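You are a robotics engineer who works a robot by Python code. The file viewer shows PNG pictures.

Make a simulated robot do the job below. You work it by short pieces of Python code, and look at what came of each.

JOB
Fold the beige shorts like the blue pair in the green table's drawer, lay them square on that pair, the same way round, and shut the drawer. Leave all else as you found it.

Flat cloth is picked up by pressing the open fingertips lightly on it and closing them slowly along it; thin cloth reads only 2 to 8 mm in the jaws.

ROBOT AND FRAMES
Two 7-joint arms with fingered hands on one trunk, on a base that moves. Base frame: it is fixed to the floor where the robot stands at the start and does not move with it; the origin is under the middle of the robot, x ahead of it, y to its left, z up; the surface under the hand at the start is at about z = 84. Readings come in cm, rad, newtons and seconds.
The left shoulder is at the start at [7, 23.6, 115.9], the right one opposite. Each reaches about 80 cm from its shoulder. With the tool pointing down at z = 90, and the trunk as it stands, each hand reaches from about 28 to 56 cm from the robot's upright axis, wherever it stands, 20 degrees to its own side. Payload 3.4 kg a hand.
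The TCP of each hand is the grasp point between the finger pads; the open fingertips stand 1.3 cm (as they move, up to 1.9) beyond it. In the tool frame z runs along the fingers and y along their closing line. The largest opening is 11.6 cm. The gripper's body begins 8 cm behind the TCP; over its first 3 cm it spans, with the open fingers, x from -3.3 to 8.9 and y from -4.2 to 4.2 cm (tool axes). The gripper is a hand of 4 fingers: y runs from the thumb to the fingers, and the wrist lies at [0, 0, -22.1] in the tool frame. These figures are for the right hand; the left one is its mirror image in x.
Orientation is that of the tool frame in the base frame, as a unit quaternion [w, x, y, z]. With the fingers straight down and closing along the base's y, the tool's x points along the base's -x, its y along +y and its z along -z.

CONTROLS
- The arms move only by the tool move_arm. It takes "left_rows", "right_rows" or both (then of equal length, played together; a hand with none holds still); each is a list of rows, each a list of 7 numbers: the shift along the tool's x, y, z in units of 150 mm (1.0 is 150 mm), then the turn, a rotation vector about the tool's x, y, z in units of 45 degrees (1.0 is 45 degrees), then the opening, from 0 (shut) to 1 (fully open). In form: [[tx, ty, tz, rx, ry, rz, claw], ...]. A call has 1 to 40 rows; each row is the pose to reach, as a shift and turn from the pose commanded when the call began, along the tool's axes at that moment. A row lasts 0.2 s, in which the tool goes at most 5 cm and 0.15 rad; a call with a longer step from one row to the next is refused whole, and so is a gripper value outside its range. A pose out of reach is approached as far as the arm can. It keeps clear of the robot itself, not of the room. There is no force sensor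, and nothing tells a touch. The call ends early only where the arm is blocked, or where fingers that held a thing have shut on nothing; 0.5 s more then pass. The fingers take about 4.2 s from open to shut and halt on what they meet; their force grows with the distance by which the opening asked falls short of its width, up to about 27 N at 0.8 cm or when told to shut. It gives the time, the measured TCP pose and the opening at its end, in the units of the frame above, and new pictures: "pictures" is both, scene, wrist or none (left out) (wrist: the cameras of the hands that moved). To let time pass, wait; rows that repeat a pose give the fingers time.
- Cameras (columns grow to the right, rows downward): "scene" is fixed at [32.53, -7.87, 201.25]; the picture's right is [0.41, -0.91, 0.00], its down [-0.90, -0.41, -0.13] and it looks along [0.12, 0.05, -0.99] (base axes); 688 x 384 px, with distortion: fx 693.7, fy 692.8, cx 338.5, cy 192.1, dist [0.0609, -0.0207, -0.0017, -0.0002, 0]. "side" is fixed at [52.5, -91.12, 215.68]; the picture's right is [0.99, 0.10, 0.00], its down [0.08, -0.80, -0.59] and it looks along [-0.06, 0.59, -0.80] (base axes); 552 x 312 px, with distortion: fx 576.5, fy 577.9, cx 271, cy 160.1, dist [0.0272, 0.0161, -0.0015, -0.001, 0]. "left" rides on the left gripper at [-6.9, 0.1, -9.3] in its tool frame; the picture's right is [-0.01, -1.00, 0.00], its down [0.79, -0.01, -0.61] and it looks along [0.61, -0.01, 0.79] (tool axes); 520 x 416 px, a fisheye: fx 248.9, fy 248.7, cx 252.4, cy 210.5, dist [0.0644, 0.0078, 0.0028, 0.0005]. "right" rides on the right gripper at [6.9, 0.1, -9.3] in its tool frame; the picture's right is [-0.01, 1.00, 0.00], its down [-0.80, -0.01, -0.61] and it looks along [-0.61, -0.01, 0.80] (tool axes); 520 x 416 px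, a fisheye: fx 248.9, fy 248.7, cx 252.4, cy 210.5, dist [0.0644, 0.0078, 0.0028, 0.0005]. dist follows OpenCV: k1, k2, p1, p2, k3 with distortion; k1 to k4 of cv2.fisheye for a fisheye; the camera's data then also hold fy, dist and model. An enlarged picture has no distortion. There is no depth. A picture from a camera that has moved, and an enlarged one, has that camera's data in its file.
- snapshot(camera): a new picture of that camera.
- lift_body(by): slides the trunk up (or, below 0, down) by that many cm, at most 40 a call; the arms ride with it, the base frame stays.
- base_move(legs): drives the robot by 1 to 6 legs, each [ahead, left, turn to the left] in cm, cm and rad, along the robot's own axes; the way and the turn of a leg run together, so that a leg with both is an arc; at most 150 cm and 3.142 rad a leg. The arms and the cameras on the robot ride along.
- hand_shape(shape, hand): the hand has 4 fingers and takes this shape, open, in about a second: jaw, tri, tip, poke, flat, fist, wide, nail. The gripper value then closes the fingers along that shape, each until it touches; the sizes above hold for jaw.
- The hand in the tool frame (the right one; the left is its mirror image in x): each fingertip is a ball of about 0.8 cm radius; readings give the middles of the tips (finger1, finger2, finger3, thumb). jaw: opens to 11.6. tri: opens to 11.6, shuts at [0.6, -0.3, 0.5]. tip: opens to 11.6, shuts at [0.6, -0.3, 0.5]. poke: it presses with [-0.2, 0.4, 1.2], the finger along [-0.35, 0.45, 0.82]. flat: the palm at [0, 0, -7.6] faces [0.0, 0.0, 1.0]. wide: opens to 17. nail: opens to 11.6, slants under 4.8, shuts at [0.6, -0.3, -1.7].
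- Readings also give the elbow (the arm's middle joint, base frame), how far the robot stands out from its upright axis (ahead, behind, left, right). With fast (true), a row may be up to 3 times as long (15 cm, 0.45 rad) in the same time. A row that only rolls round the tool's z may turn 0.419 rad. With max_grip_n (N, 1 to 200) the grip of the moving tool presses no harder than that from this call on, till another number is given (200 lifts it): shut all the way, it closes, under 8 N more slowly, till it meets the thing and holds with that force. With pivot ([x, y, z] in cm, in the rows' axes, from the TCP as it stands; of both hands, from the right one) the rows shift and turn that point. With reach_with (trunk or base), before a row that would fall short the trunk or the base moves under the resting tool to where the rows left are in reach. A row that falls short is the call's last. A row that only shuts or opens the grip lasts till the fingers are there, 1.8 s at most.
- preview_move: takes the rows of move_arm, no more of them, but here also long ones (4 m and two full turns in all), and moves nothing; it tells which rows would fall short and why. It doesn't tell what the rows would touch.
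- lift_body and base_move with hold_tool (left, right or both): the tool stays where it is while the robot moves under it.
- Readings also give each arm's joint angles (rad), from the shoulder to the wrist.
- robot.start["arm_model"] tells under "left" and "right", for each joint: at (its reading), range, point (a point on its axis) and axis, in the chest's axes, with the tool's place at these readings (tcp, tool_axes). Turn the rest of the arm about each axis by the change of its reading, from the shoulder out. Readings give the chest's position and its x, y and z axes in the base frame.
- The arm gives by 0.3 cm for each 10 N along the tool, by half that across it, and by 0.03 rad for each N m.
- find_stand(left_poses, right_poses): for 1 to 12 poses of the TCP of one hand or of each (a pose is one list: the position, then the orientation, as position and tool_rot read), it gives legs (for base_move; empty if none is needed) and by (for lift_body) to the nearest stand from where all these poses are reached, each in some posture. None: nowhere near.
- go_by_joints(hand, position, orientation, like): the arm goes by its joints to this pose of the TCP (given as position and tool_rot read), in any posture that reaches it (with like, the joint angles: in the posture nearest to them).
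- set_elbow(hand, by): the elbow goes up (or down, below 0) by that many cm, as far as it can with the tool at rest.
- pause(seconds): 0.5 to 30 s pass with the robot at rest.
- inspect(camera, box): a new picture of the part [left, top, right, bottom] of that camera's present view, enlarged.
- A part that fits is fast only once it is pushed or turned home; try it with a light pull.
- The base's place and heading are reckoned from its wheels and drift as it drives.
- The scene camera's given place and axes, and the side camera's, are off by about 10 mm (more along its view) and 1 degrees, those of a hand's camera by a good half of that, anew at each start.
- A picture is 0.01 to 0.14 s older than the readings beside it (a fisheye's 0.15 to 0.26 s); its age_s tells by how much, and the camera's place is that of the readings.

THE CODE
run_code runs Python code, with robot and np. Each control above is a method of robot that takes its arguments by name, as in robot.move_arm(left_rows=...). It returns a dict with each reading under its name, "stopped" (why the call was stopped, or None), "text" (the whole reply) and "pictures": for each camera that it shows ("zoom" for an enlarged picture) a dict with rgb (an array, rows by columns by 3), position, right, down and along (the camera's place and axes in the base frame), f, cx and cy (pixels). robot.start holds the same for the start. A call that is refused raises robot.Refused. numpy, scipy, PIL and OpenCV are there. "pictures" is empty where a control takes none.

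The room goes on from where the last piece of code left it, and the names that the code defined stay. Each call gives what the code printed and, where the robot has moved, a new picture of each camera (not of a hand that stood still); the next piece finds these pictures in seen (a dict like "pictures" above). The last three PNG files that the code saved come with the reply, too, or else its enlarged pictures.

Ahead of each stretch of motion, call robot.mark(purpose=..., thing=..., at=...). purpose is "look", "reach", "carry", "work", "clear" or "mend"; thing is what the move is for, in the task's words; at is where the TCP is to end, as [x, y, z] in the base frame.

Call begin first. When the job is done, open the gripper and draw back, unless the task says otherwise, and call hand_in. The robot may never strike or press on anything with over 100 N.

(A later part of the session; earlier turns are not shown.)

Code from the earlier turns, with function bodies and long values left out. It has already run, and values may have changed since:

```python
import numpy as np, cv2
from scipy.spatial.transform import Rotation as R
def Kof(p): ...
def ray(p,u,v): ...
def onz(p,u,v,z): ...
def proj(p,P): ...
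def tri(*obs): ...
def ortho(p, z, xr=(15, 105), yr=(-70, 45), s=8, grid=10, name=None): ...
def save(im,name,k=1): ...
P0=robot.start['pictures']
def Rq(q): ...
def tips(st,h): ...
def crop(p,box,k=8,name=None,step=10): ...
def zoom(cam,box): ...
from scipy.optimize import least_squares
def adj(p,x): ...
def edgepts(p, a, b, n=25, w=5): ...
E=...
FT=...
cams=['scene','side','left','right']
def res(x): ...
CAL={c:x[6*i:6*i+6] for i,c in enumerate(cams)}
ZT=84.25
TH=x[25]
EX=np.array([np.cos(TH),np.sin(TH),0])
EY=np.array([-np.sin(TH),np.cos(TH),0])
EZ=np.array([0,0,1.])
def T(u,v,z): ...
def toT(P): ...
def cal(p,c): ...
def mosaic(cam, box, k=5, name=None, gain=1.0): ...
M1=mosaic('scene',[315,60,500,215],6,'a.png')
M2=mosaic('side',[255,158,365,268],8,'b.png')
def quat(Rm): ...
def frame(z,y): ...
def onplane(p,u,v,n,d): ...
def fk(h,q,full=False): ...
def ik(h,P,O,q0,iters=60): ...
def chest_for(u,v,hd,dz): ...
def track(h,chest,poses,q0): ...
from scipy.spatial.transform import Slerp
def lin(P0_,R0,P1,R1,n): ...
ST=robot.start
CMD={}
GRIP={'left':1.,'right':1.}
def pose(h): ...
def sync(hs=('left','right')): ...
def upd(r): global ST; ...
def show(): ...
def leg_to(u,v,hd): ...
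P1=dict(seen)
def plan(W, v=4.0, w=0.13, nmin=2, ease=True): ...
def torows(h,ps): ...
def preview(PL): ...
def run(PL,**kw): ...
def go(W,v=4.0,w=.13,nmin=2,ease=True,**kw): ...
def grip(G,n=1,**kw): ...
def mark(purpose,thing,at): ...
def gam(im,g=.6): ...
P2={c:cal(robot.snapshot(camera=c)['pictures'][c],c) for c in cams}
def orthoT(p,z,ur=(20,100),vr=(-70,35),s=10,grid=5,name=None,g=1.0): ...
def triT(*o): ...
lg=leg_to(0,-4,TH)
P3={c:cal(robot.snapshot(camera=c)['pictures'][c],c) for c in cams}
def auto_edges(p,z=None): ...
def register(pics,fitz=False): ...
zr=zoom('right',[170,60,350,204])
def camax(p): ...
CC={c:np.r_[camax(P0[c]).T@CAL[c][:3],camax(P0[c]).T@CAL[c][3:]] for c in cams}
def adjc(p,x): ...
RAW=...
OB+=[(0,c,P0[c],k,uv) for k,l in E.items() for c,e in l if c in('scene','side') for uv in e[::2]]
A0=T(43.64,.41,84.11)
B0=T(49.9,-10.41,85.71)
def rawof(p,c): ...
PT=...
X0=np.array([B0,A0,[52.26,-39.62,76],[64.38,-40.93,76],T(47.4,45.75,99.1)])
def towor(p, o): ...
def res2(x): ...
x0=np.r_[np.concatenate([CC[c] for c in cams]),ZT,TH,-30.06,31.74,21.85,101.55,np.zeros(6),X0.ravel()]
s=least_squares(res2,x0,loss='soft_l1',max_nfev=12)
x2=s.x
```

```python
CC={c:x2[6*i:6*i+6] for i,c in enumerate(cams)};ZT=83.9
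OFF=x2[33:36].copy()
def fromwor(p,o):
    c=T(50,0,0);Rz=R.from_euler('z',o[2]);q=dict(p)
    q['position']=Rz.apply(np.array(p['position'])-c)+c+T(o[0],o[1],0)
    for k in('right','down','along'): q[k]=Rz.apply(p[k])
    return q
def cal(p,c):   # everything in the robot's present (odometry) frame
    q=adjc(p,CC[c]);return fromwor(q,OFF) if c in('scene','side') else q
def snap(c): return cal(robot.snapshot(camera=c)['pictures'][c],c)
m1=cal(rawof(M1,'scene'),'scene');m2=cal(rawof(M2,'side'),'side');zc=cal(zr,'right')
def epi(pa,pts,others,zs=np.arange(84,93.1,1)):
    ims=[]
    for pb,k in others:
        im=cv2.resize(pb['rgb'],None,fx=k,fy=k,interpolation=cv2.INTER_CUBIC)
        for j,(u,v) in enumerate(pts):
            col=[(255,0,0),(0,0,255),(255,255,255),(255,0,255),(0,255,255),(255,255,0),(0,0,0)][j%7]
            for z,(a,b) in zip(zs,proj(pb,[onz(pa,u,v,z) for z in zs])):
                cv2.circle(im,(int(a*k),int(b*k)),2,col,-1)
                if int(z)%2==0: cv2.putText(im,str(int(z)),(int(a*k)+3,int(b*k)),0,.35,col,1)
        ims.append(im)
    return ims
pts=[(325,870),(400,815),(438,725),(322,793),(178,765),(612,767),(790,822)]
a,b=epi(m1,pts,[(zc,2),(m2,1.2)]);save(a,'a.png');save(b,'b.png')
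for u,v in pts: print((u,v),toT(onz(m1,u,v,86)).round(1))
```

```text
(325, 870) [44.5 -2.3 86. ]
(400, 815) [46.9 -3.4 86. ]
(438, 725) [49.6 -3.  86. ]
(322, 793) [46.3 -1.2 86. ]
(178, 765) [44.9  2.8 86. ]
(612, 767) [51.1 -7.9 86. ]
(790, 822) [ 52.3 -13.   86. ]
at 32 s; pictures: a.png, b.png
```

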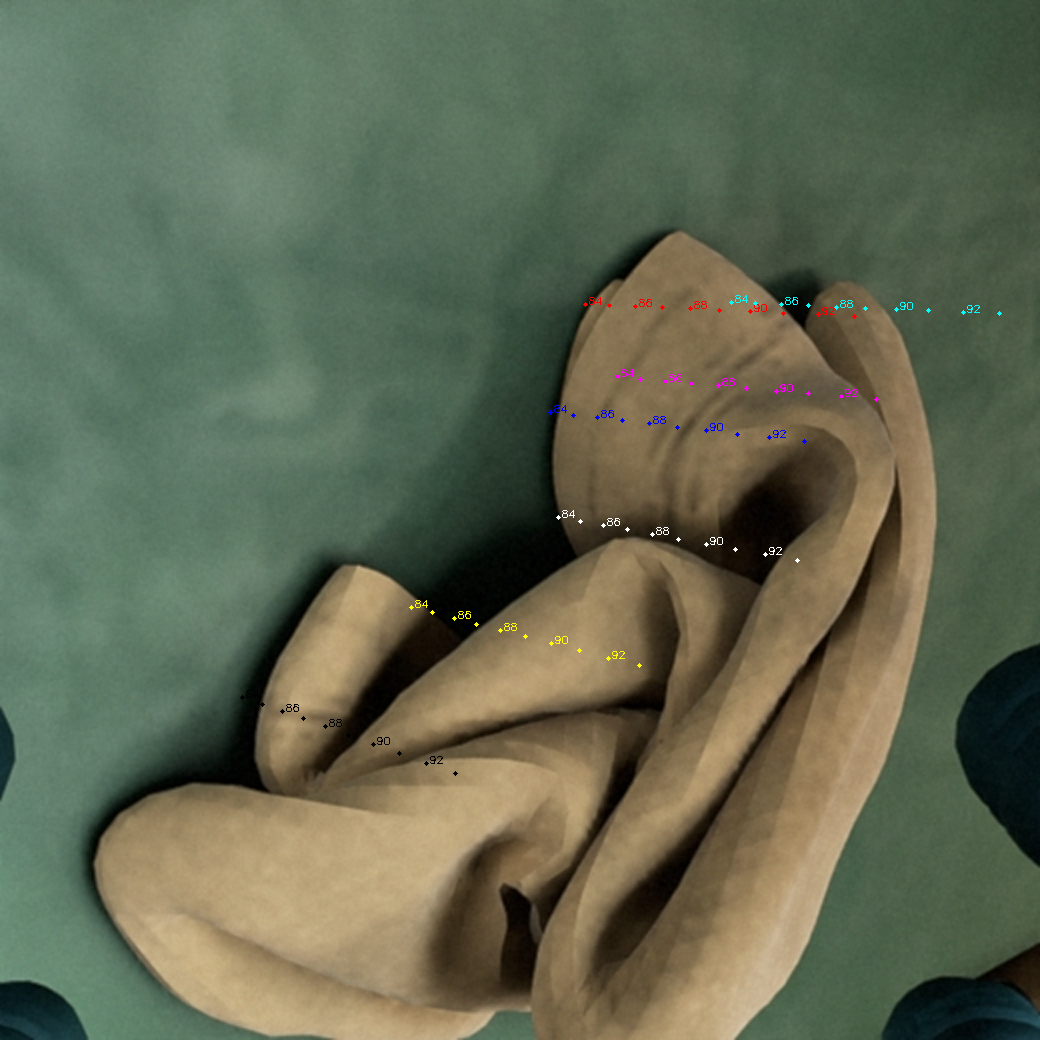

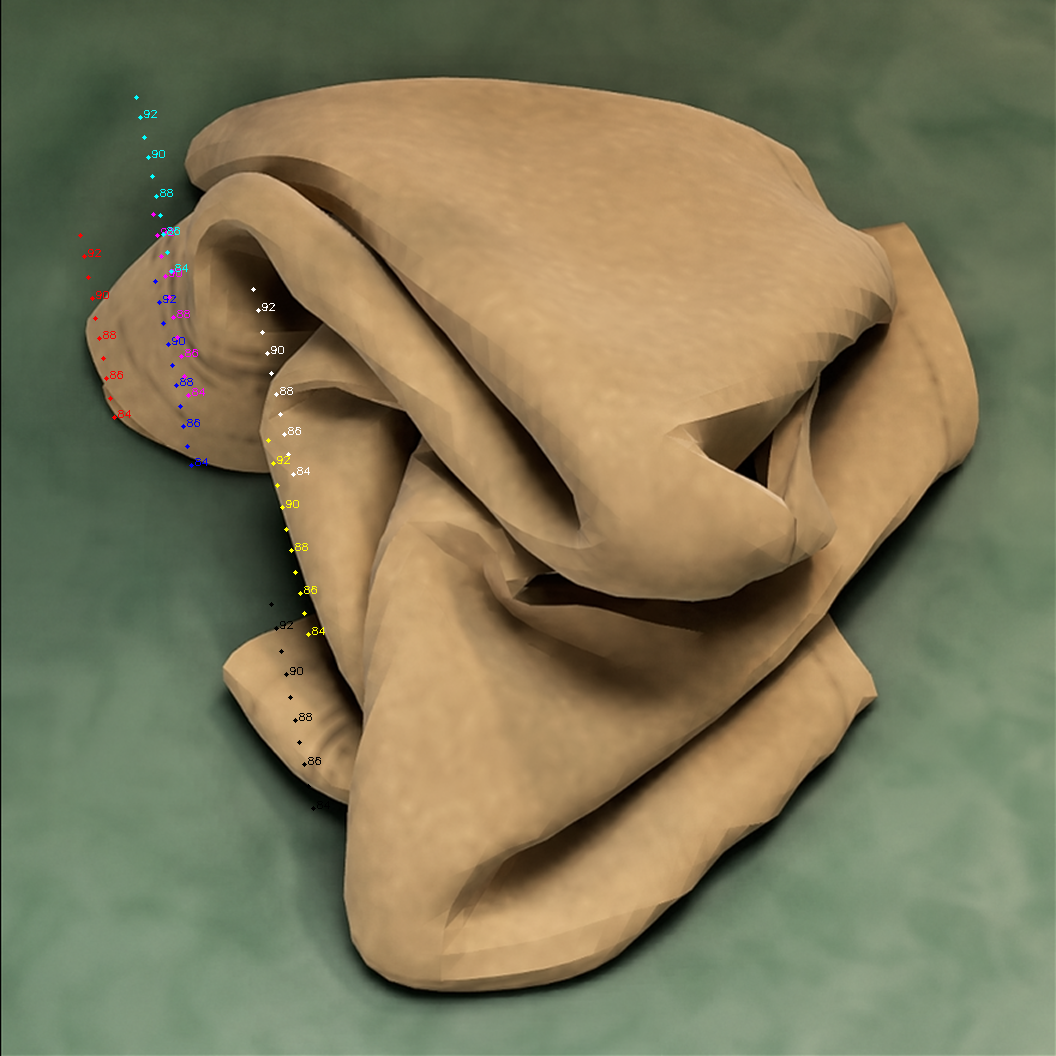

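```python
def dirT(a): a=np.radians(a);return np.cos(a)*EX+np.sin(a)*EY
def Rdown(yaw,tilt=0,az=0):
    # tool y along table direction yaw (deg), fingers down; then lean the fingers by tilt toward direction az
    return R.from_rotvec(np.radians(tilt)*np.cross(dirT(az),EZ))*frame(-EZ,dirT(yaw))
def draw_tips(im,ur,vr,s,C,yaw,w,col=(255,0,0)):
    for a in(-1,1):
        for b in(-1,1):
            q=toT(C+a*(w/2+.8)*dirT(yaw)+b*1.9*dirT(yaw+90))
            cv2.circle(im,(int((vr[1]-q[1])*s),int((ur[1]-q[0])*s)),int(.8*s),col,1)
ur,vr=(36,62),(-20,10)
im=orthoT(m1,85.5,ur,vr,36,grid=2)
CB=T(50.3,-11.5,0);CA=T(44.7,-0.8,0)
draw_tips(im,ur,vr,36,CB,20,4.4);draw_tips(im,ur,vr,36,CA,22,4.6,(0,0,255));save(im,'a.png')
print(ST['right_fingertips'],Rdown(0,30,0).as_matrix()[:,2]@EX)
```

```text
[[1.98, 5.09, 0.53], [-1.85, 5.11, 0.43], [-1.87, -5.03, 0.44], [1.78, -5.11, 0.51]] 0.49999999999999994
at 32 s; pictures: a.png
```

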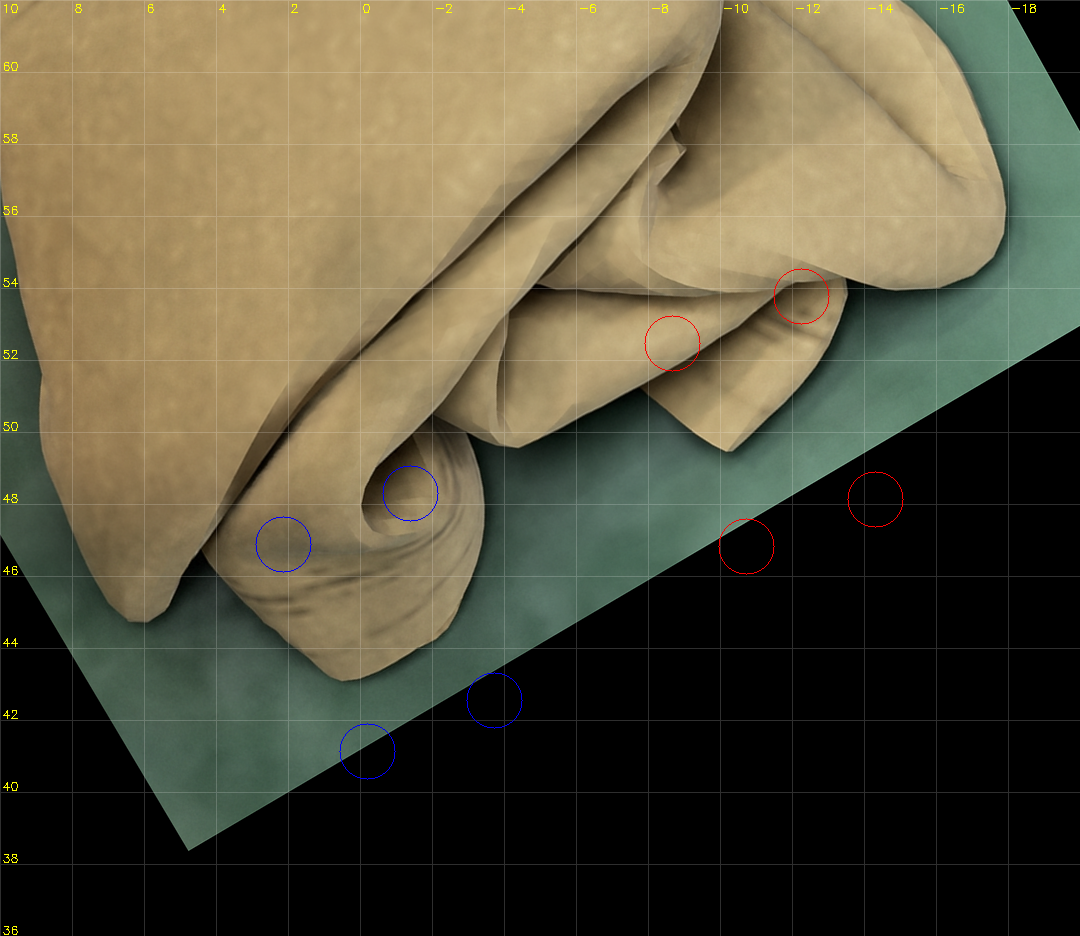

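```python
def chest_now(): return np.array(ST['chest position']),np.array(ST['chest axes']).T
def sim(PL,every=4):
    for h,ps in PL.items():
        o=track(h,chest_now(),[(p,r) for p,r,g in ps],ST[h+'_joint angles'])
        for i in sorted(set(list(range(every-1,len(o),every))+[len(o)-1])):
            q,e,el,d=o[i];print(h,i,toT(ps[i][0]).round(0),q.round(2),'err',round(e,2),'elb',toT(el).round(0),round(d))
CB=T(50.9,-11.0,0);RB=Rdown(20);CA=T(44.7,-0.8,0);RA=Rdown(202)
mid=lambda a,b,t: Slerp([0,1],R.concatenate([a,b]))(t)
PL=plan({'right':[(T(46.5,-14.5,96),mid(CMD['right'][1],RB,.7),.42),(CB-2.6*dirT(20)+88*EZ,RB,.3)],
         'left':[(T(46,8,104),mid(CMD['left'][1],RA,.7),.58),(T(43,8,98),RA,.4)]})
print(len(PL['left']));sim(PL);preview(PL)
```

```text
17
right 3 [ 46. -18. 103.] [ 1.73  1.03 -1.55  1.89  1.96 -1.29 -0.45] err 0.0 elb [ 23. -49. 118.] 39
right 7 [ 46. -16. 100.] [ 1.76  0.91 -1.64  1.91  1.8  -1.28  0.01] err 0.0 elb [ 25. -47. 119.] 38
right 11 [ 47. -14.  96.] [ 1.76  0.73 -1.74  1.84  1.7  -1.31  0.42] err 0.0 elb [ 29. -43. 119.] 40
right 15 [ 48. -12.  89.] [ 1.67  0.48 -1.84  1.6   1.65 -1.33  0.72] err 0.0 elb [ 32. -38. 118.] 44
right 16 [ 48. -12.  88.] [ 1.65  0.45 -1.85  1.56  1.65 -1.33  0.74] err 0.0 elb [ 32. -37. 117.] 45
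left 3 [ 51.   6. 108.] [ 2.02  0.4  -1.78  1.32 -1.17  1.65 -0.27] err 0.0 elb [ 30.  28. 127.] 49
left 7 [ 48.   8. 106.] [ 2.06  0.51 -1.84  1.53 -1.14  1.58  0.3 ] err 0.0 elb [ 29.  31. 127.] 46
left 11 [ 46.   8. 104.] [ 2.1   0.58 -1.92  1.71 -1.14  1.48  0.87] err 0.0 elb [ 28.  33. 127.] 42
left 15 [43.  8. 99.] [ 2.1   0.61 -2.02  1.87 -1.19  1.34  1.43] err 0.0 elb [ 28.  33. 127.] 39
left 16 [43.  8. 98.] [ 2.1   0.61 -2.04  1.88 -1.2   1.32  1.5 ] err 0.02 elb [ 28.  33. 127.] 39
every row is in reach
left fingertips at the last pose, as now bent (base frame): [[36.7, 2.9, 97.5], [37.7, -0.8, 97.5], [50.4, 2.7, 97.5], [49.4, 6.3, 97.5]]
right fingertips at the last pose, as now bent (base frame): [[51.2, -14.7, 87.5], [52.1, -18.5, 87.5], [42.1, -20.7, 87.4], [41.3, -17.1, 87.4]]
at 32 s; pictures: scene, side
```

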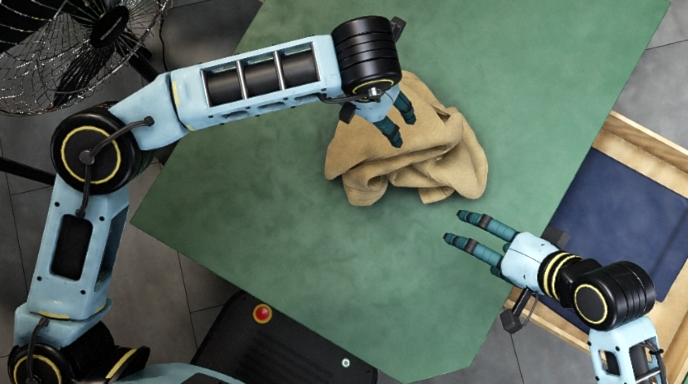

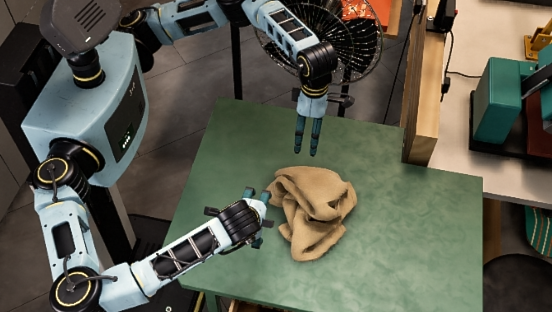

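```python
mark('reach',"the beige shorts' waistband corners",CB+85.3*EZ)
run(PL,pictures='wrist');show();print(ST['right_fingertips'],ST['left_fingertips'])
save(gam(snap('right')['rgb'],.8),'a.png',2);save(gam(snap('left')['rgb'],.8),'b.png',2)
```

```text
left T [42.94  8.06 98.  ] cmd-err [-0.06  0.06 -0.  ] rot-err 0.003 w 4.71 q [2.11, 0.62, -2.04, 1.9, -1.2, 1.32, 1.51] elb [ 27.  34. 127.]
right T [ 48.46 -11.94  88.01] cmd-err [ 0.   -0.05  0.01] rot-err 0.004 w 3.52 q [1.65, 0.46, -1.84, 1.58, 1.64, -1.34, 0.75] elb [ 32. -37. 117.]
base [-0.5 -3.6] 0.006 chest z 115.7 t 37.1
[[1.87, 2.52, 0.48], [-1.91, 2.55, 0.44], [-1.89, -2.46, 0.48], [1.89, -2.46, 0.39]] [[-1.9, 3.13, 0.41], [1.96, 3.07, 0.4], [1.91, -3.11, 0.33], [-1.9, -3.12, 0.39]]
at 37 s; pictures: scene, right, left, side, a.png, b.png
```

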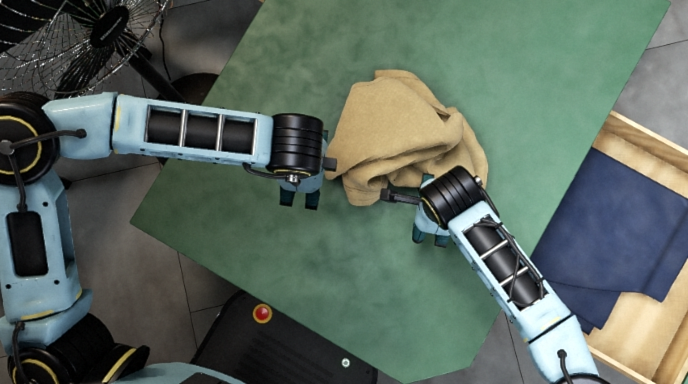

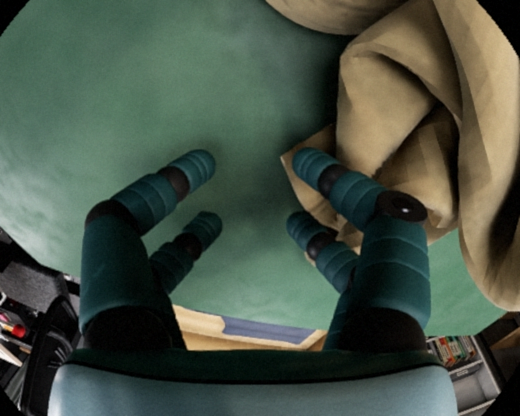

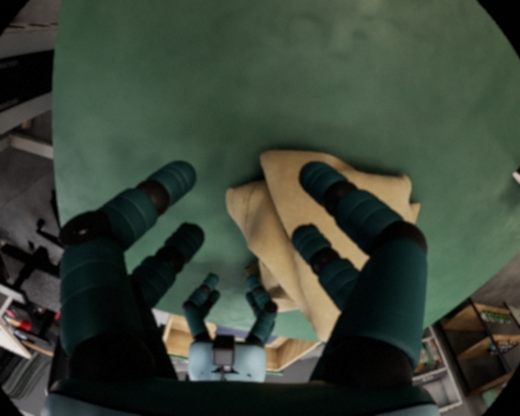

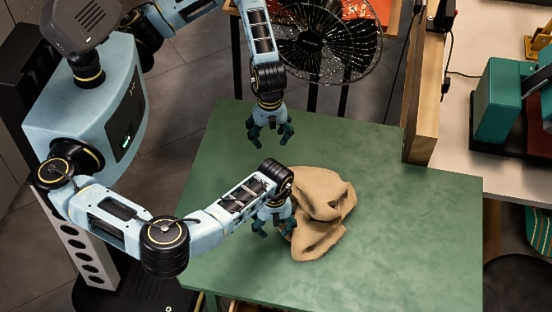

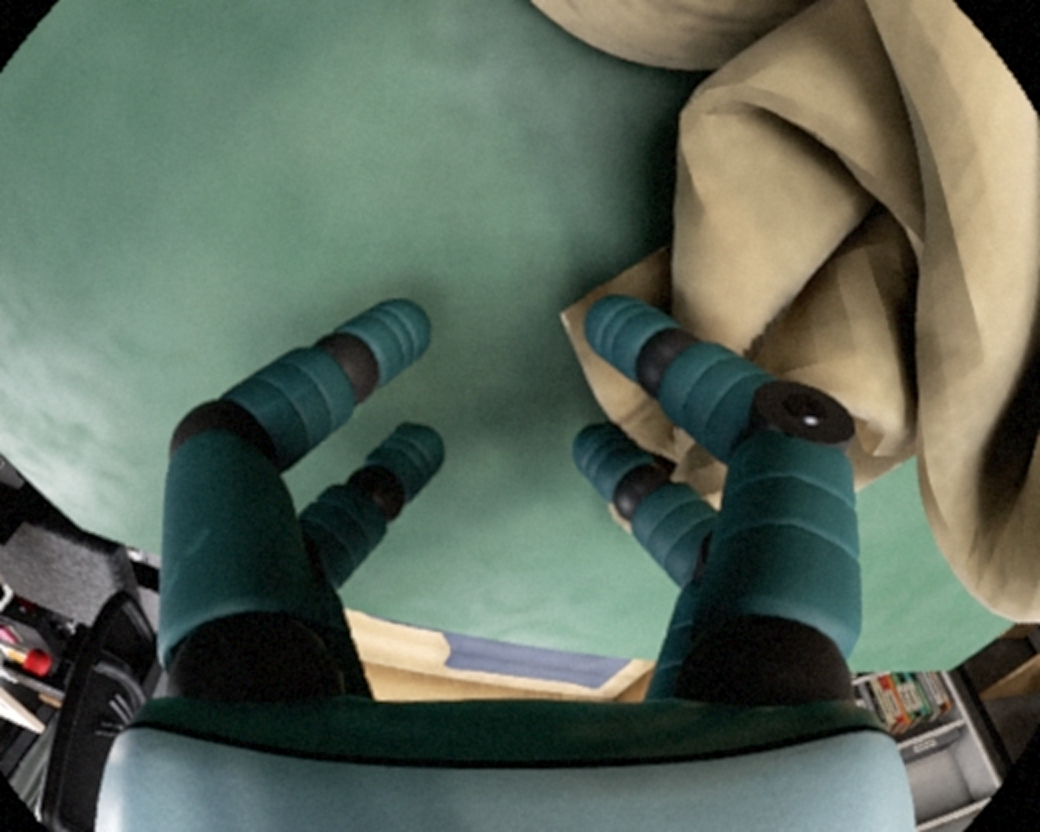

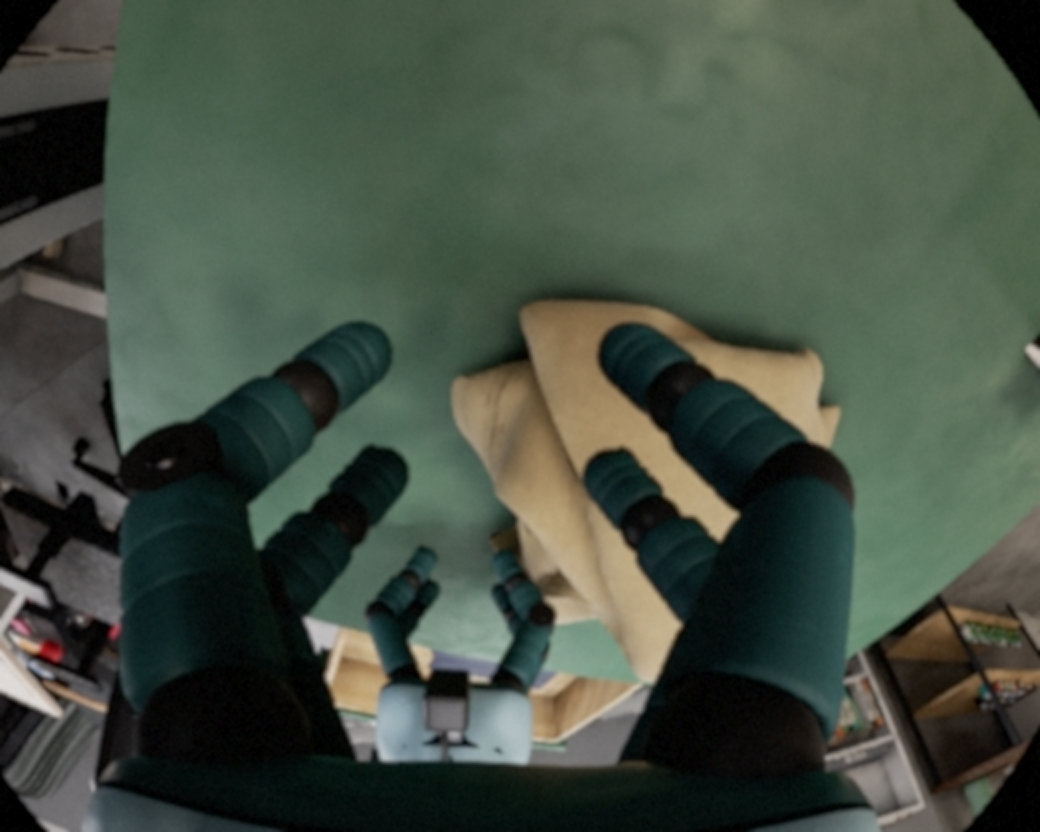

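```python
pr=snap('right');pl=snap('left')
print('B',triT((pr,281,158),(pl,245.5,271)),triT((pr,281,158),(m1,657,862)),triT((pr,281,158),(m2,186,558)))
print('A',triT((pl,226.5,191),(m1,212,863)),triT((pl,226.5,191),(zc,339,116)))
def err(h): return toT(pose(h)[0]-CMD[h][0])
def press(hs,zmin,step=.25,thr=.13,ref=None):
    # lower the hands in small steps till each lags behind its aim
    act=list(hs);ref=ref or {h:0. for h in hs}
    while act:
        act=[h for h in act if err(h)[2]-ref[h]<thr and CMD[h][0][2]-step>=zmin]
        if not act: break
        run({h:[(CMD[h][0]-step*EZ,CMD[h][1],GRIP[h])] for h in act})
        print([(h,round(CMD[h][0][2],2),err(h).round(2).tolist(),ST[h+'_gripper_width'],round(np.mean(np.array(ST[h+'_fingertips'])[:,2]),2)) for h in act])
go({'right':[(CB-1.2*dirT(20)+86.9*EZ,RB,.3),(CB+86.2*EZ,RB,.3),(CB+.2*dirT(20)+85.6*EZ,RB,.3)]},v=1.0)
print(err('right'))
press(['right'],84.6)
save(gam(snap('right')['rgb'],.8),'a.png',2);save(gam(zoom('left',[170,230,320,350])['rgb'],.8),'b.png',2)
```

```text
B ([49.5, -10.44, 85.41], 0.04) ([49.42, -10.34, 85.65], 0.04) ([49.48, -10.39, 85.49], 0.05)
A ([43.03, 0.56, 84.83], 0.07) ([43.1, 0.3, 84.43], 0.1)
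[ 0.033 -0.104  0.07 ]
[('right', np.float64(85.35), [0.05, -0.08, 0.24], 3.54, np.float64(0.4))]
at 40 s; pictures: scene, right, side, a.png, b.png
```

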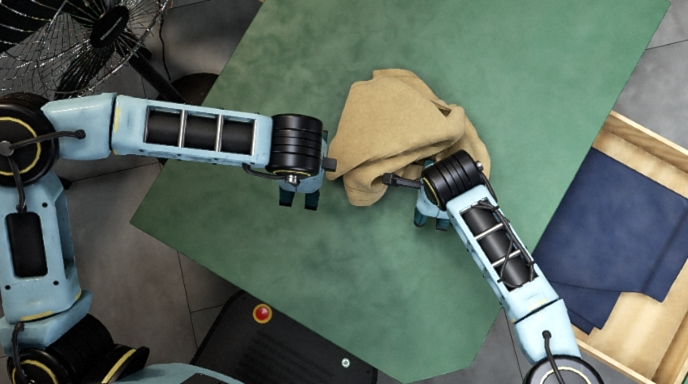

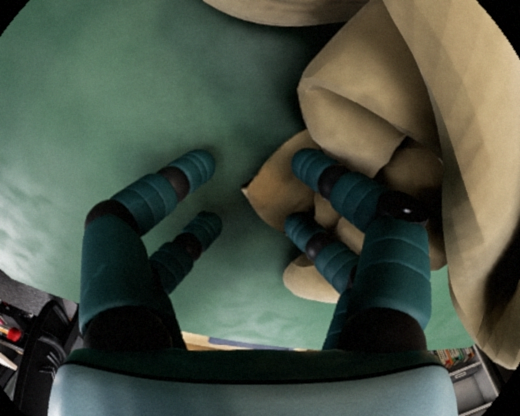

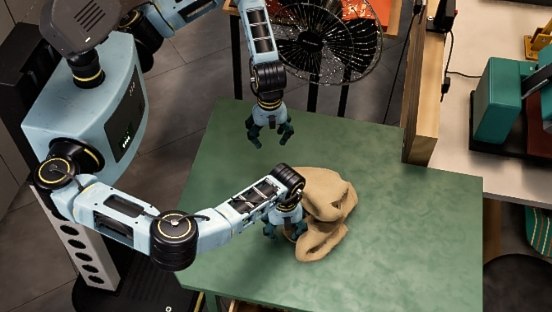

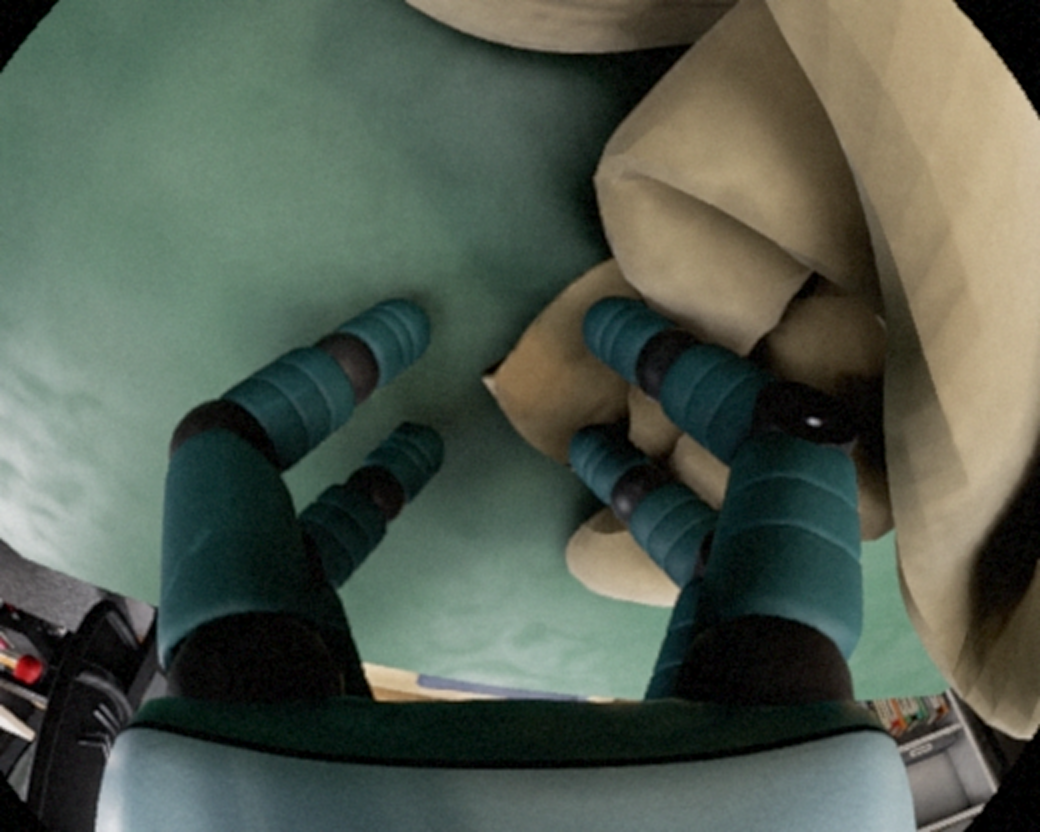

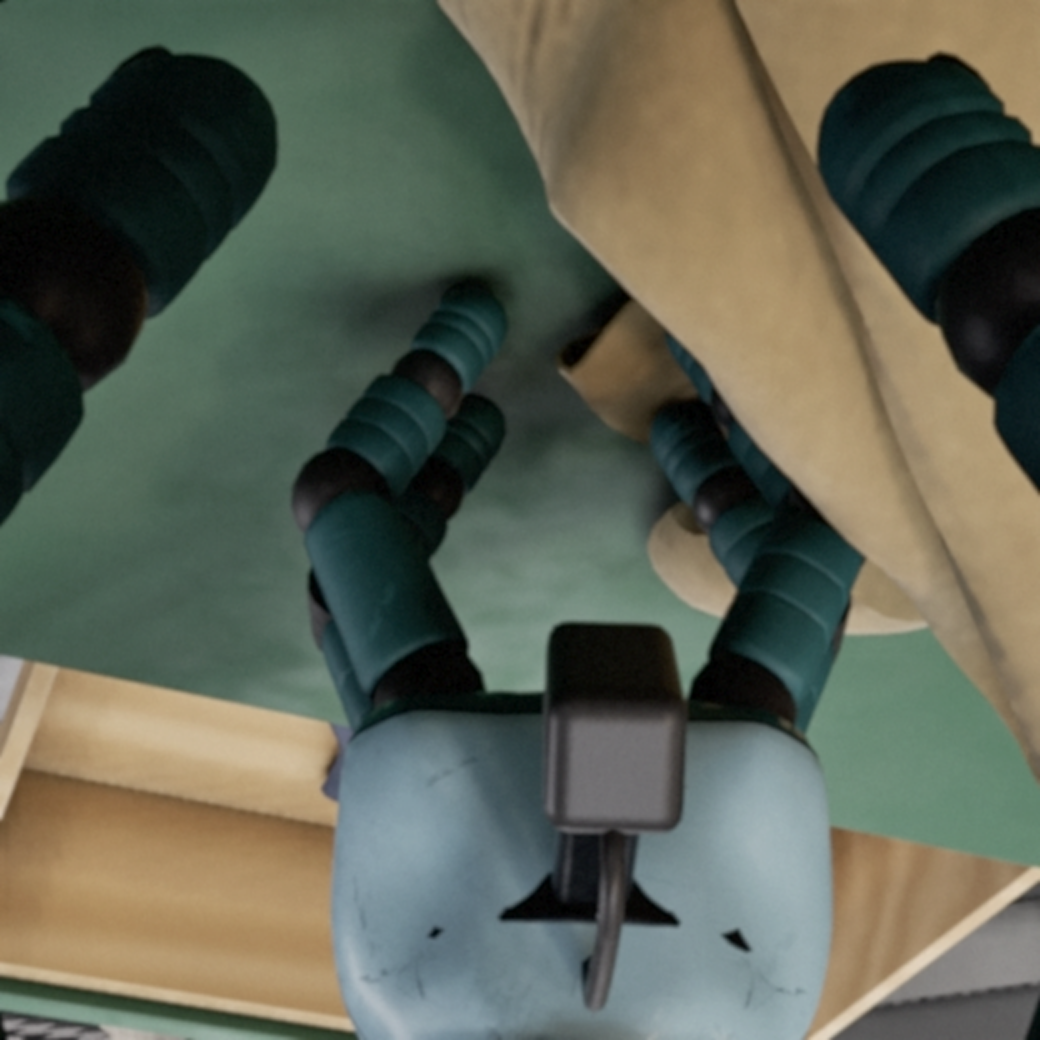

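```python
pr=snap('right');P,Rm=pose('right')
def intool(h,X): P,Rm=pose(h);return Rm.inv().apply(np.array(X)-P).round(2)
for n,uv,z in [('corner',(243,190),85.3),('w1',(265,166),84.8),('w2',(285,143),84.5),('w3',(305,130),84.4),('s1',(258,214),85.1),('s2',(282,231),84.9)]:
    print(n,intool('right',onz(pr,*uv,z)))
zl=cal(zoom('left',[170,230,320,350]),'left')
X,e=tri((pr,242,190),(zl,280,184));print(toT(X),intool('right',X),e)
save(gam(zoom('right',[200,110,360,270])['rgb'],.7),'a.png',2)
```

```text
corner [ 0.48 -0.59  0.29]
w1 [1.52 0.47 0.79]
w2 [2.58 1.41 1.09]
w3 [3.21 2.32 1.19]
s1 [-1.15  0.15  0.49]
s2 [-2.57  1.53  0.7 ]
[ 50.343 -10.768  85.34 ] [ 0.5  -0.66  0.25] [0.02, 0.02]
at 40 s; pictures: a.png
```

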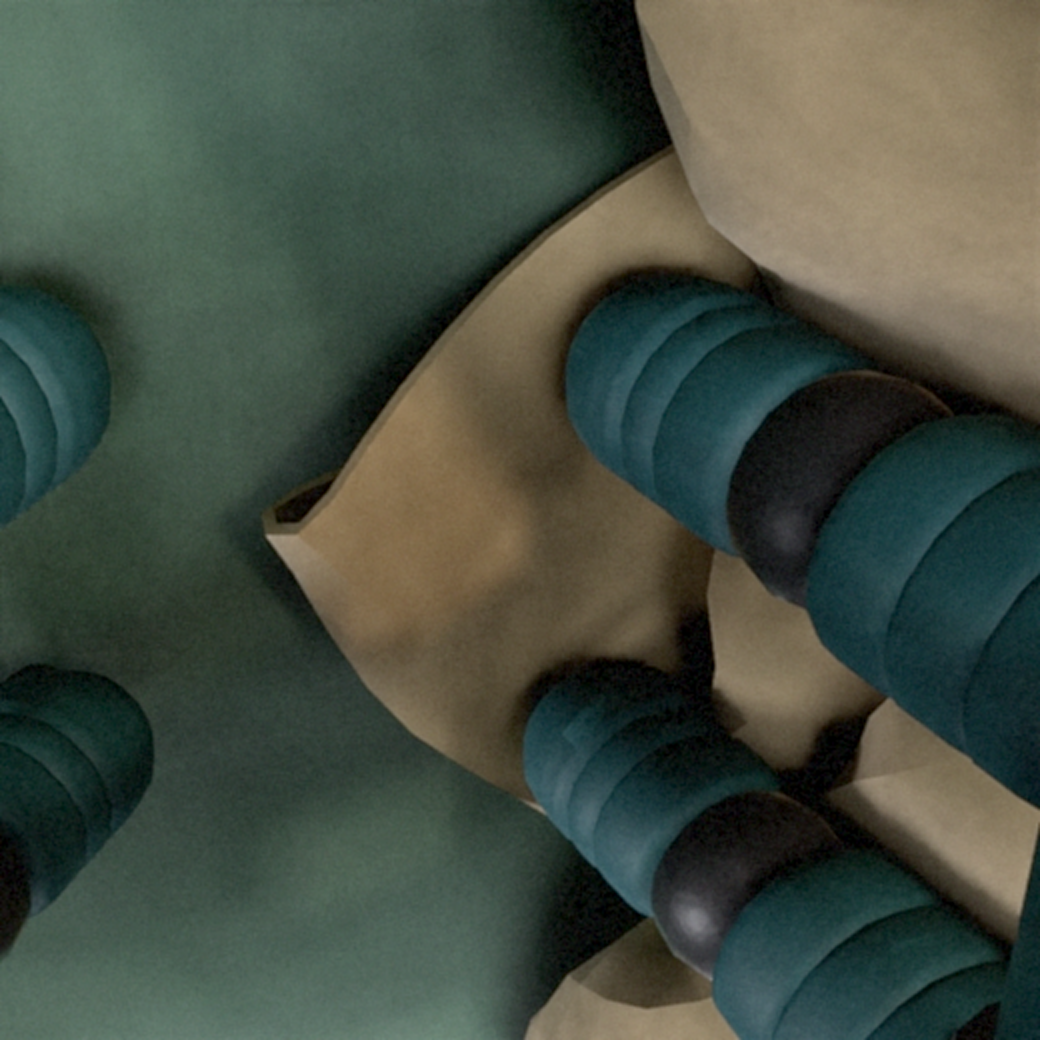

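```python
P=CMD['right'][0].copy();F=dirT(20)
mark('work',"the beige shorts' waistband corner",P-3.5*F)
go({'right':[(P-3.5*F,RB,.3)]},v=.9);print(err('right'))
save(gam(snap('right')['rgb'],.8),'a.png',2);save(gam(zoom('left',[170,210,320,330])['rgb'],.8),'b.png',2)
```

```text
[ 0.183 -0.015  0.22 ]
at 41 s; pictures: scene, right, side, a.png, b.png
```

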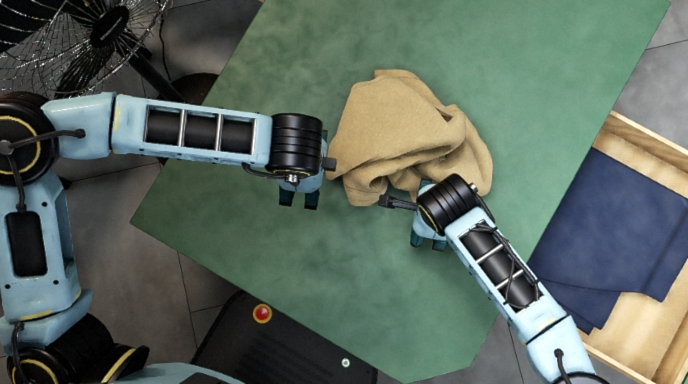

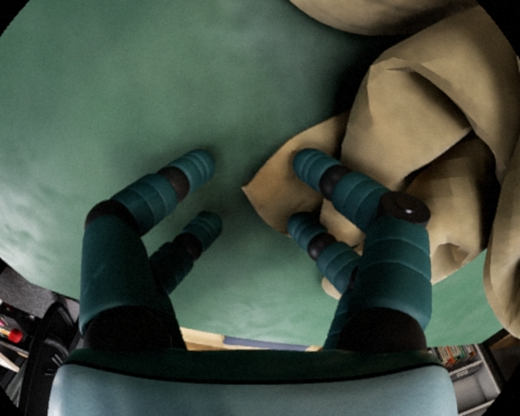

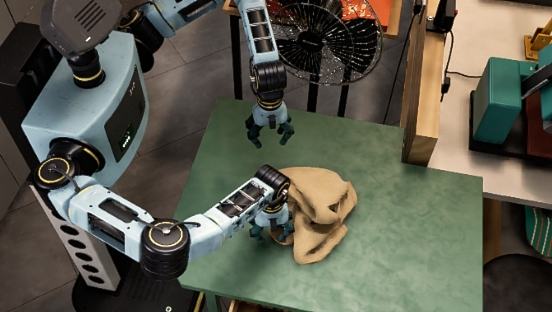

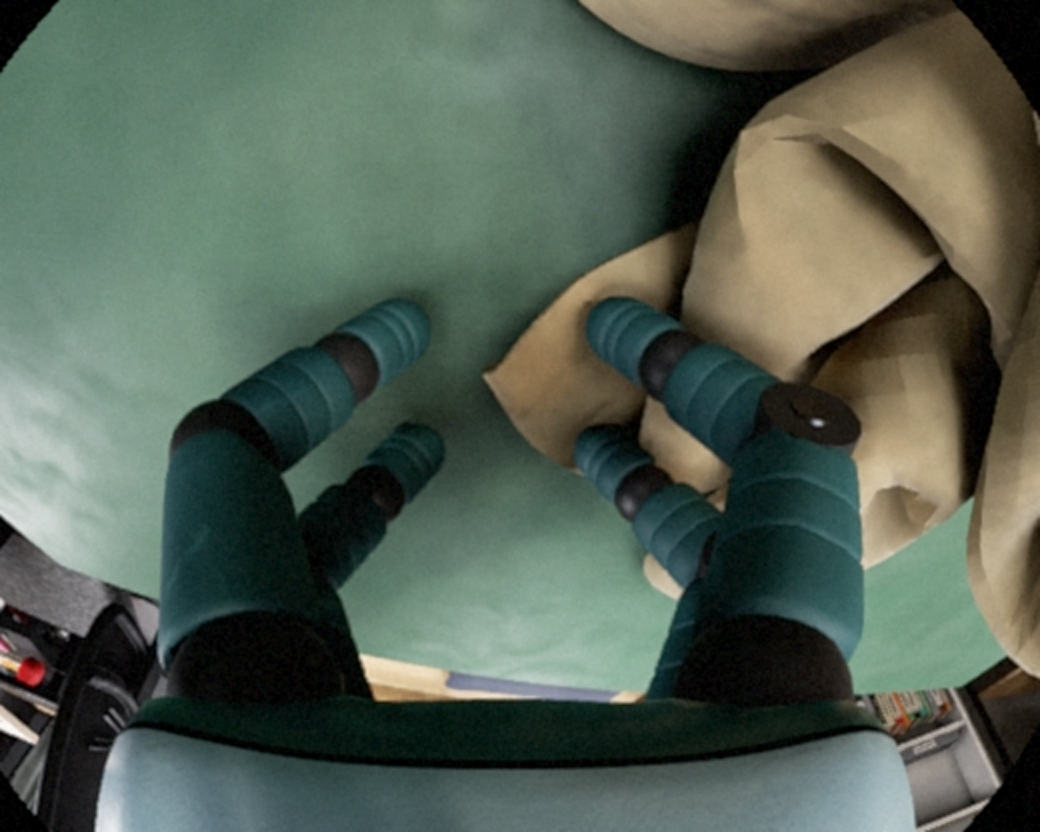

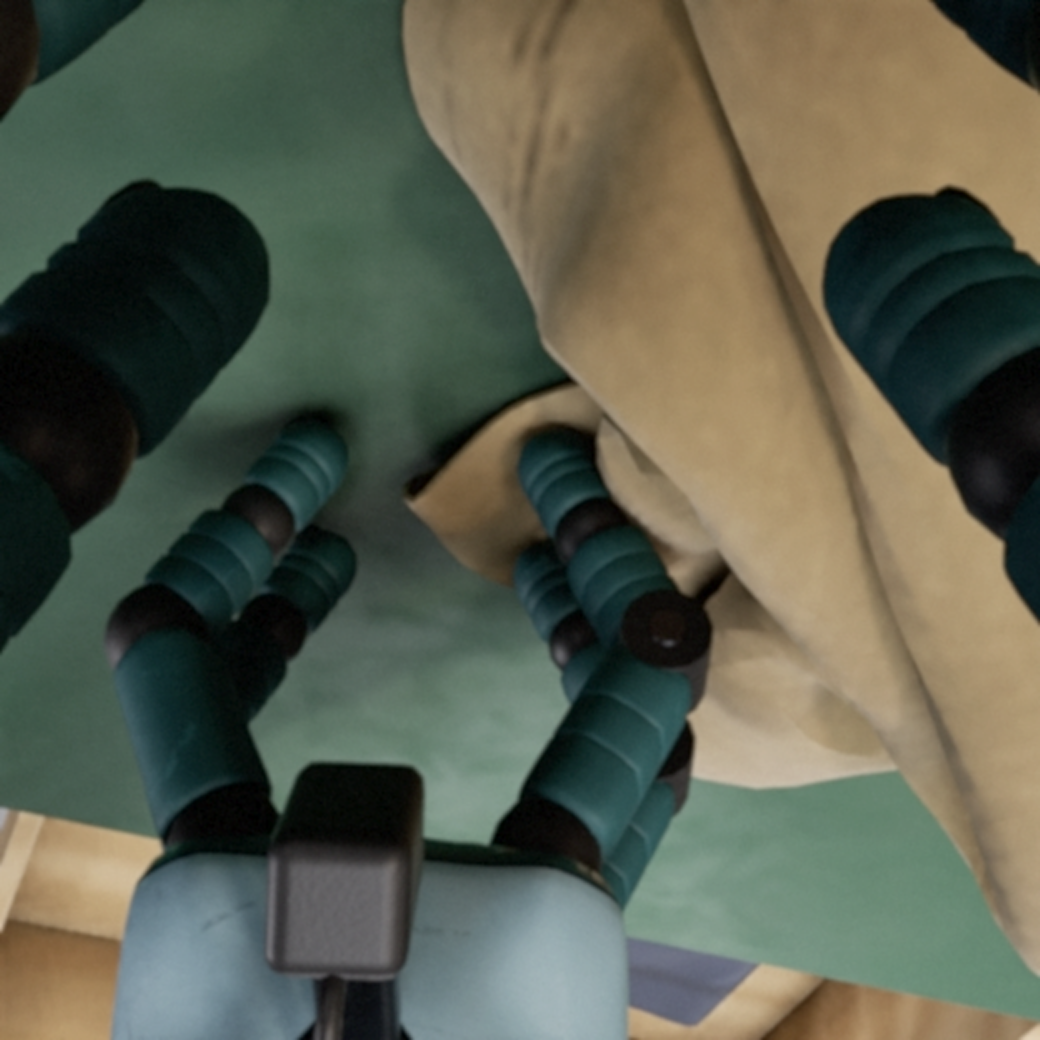

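```python
P=CMD['right'][0].copy()
mark('reach',"the beige shorts' waistband corner",P+2.2*F)
go({'right':[(P+1.3*EZ+.1*F,RB,.32),(P+1.3*EZ+1.9*F,RB,.39),(P+2.2*F,RB,.4)]},v=1.1);print(err('right'))
save(gam(snap('right')['rgb'],.8),'a.png',2)
```

```text
[-0.038 -0.049  0.24 ]
at 43 s; pictures: scene, right, side, a.png
```

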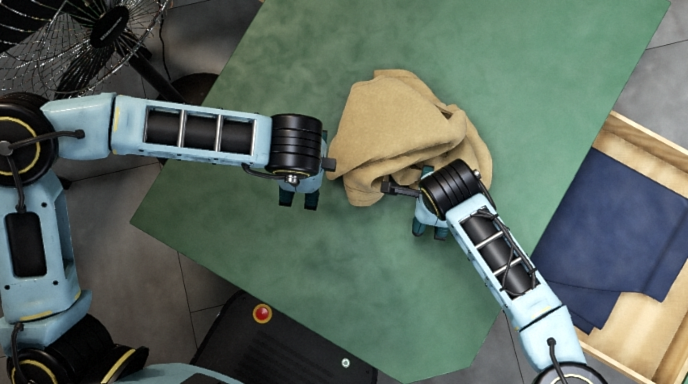

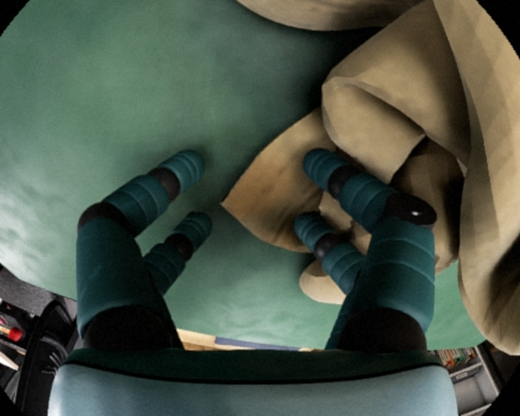

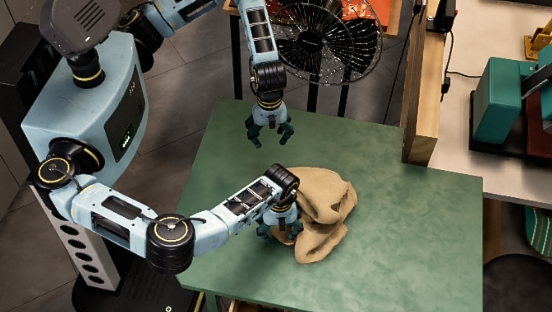

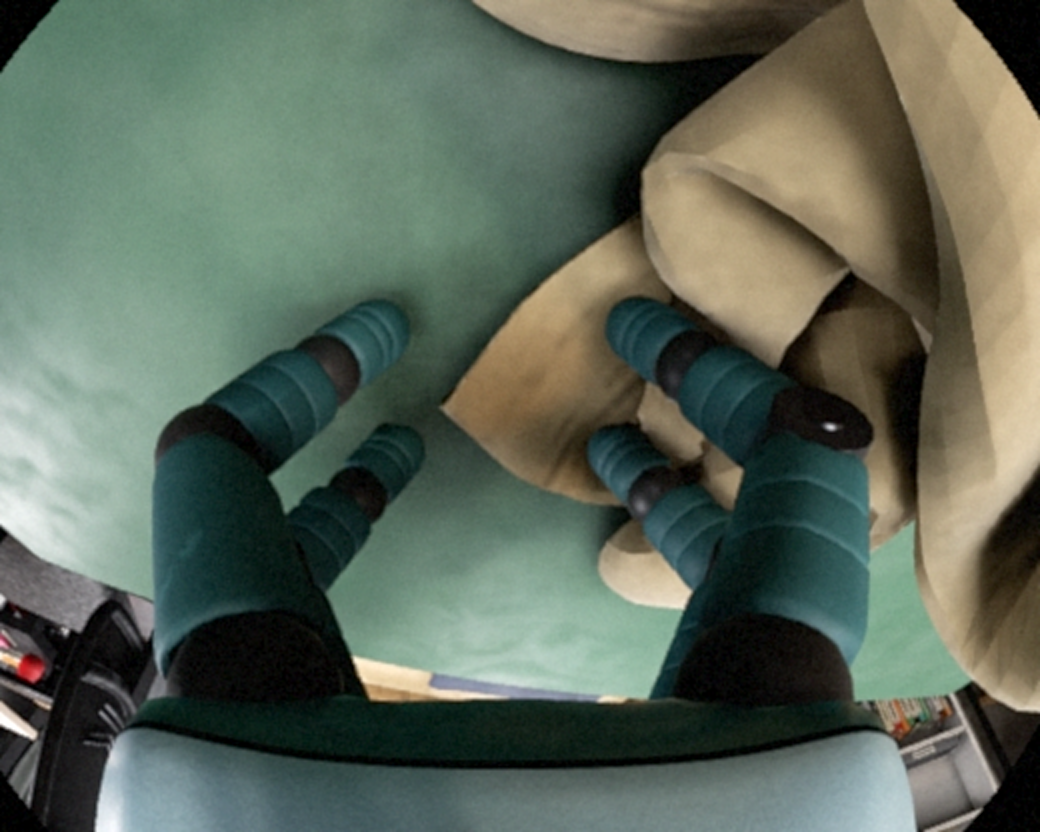

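```python
def pinch(hs,n=10,shift=None,**kw):
    shift=shift or {}
    return run({h:[(CMD[h][0]+shift.get(h,np.zeros(3))*min(1,(i+1)/n),CMD[h][1],max(0.,GRIP[h]*(1-(i+1)/n))) for i in range(n+2)] for h in hs},**kw)
pinch(['right'],10);show();print(ST['right_fingertips'])
save(gam(zoom('right',[170,100,350,280])['rgb'],.7),'a.png',2);save(gam(zoom('left',[170,210,320,330])['rgb'],.8),'b.png',2)
```

```text
left T [42.88  8.06 98.04] cmd-err [-0.12  0.06  0.04] rot-err 0.001 w 4.71 q [2.11, 0.62, -2.04, 1.9, -1.2, 1.32, 1.51] elb [ 27.  34. 127.]
right T [ 49.88 -11.39  85.41] cmd-err [ 0.02 -0.01  0.06] rot-err 0.004 w 1.15 q [1.59, 0.4, -1.85, 1.47, 1.62, -1.31, 0.71] elb [ 33. -36. 116.]
base [-0.5 -3.6] 0.006 chest z 115.74 t 46.7
[[1.92, 0.6, 0.12], [-1.89, 0.82, 0.23], [-1.85, -0.78, 0.24], [1.78, -0.73, 0.14]]
at 47 s; pictures: scene, right, side, a.png, b.png
```

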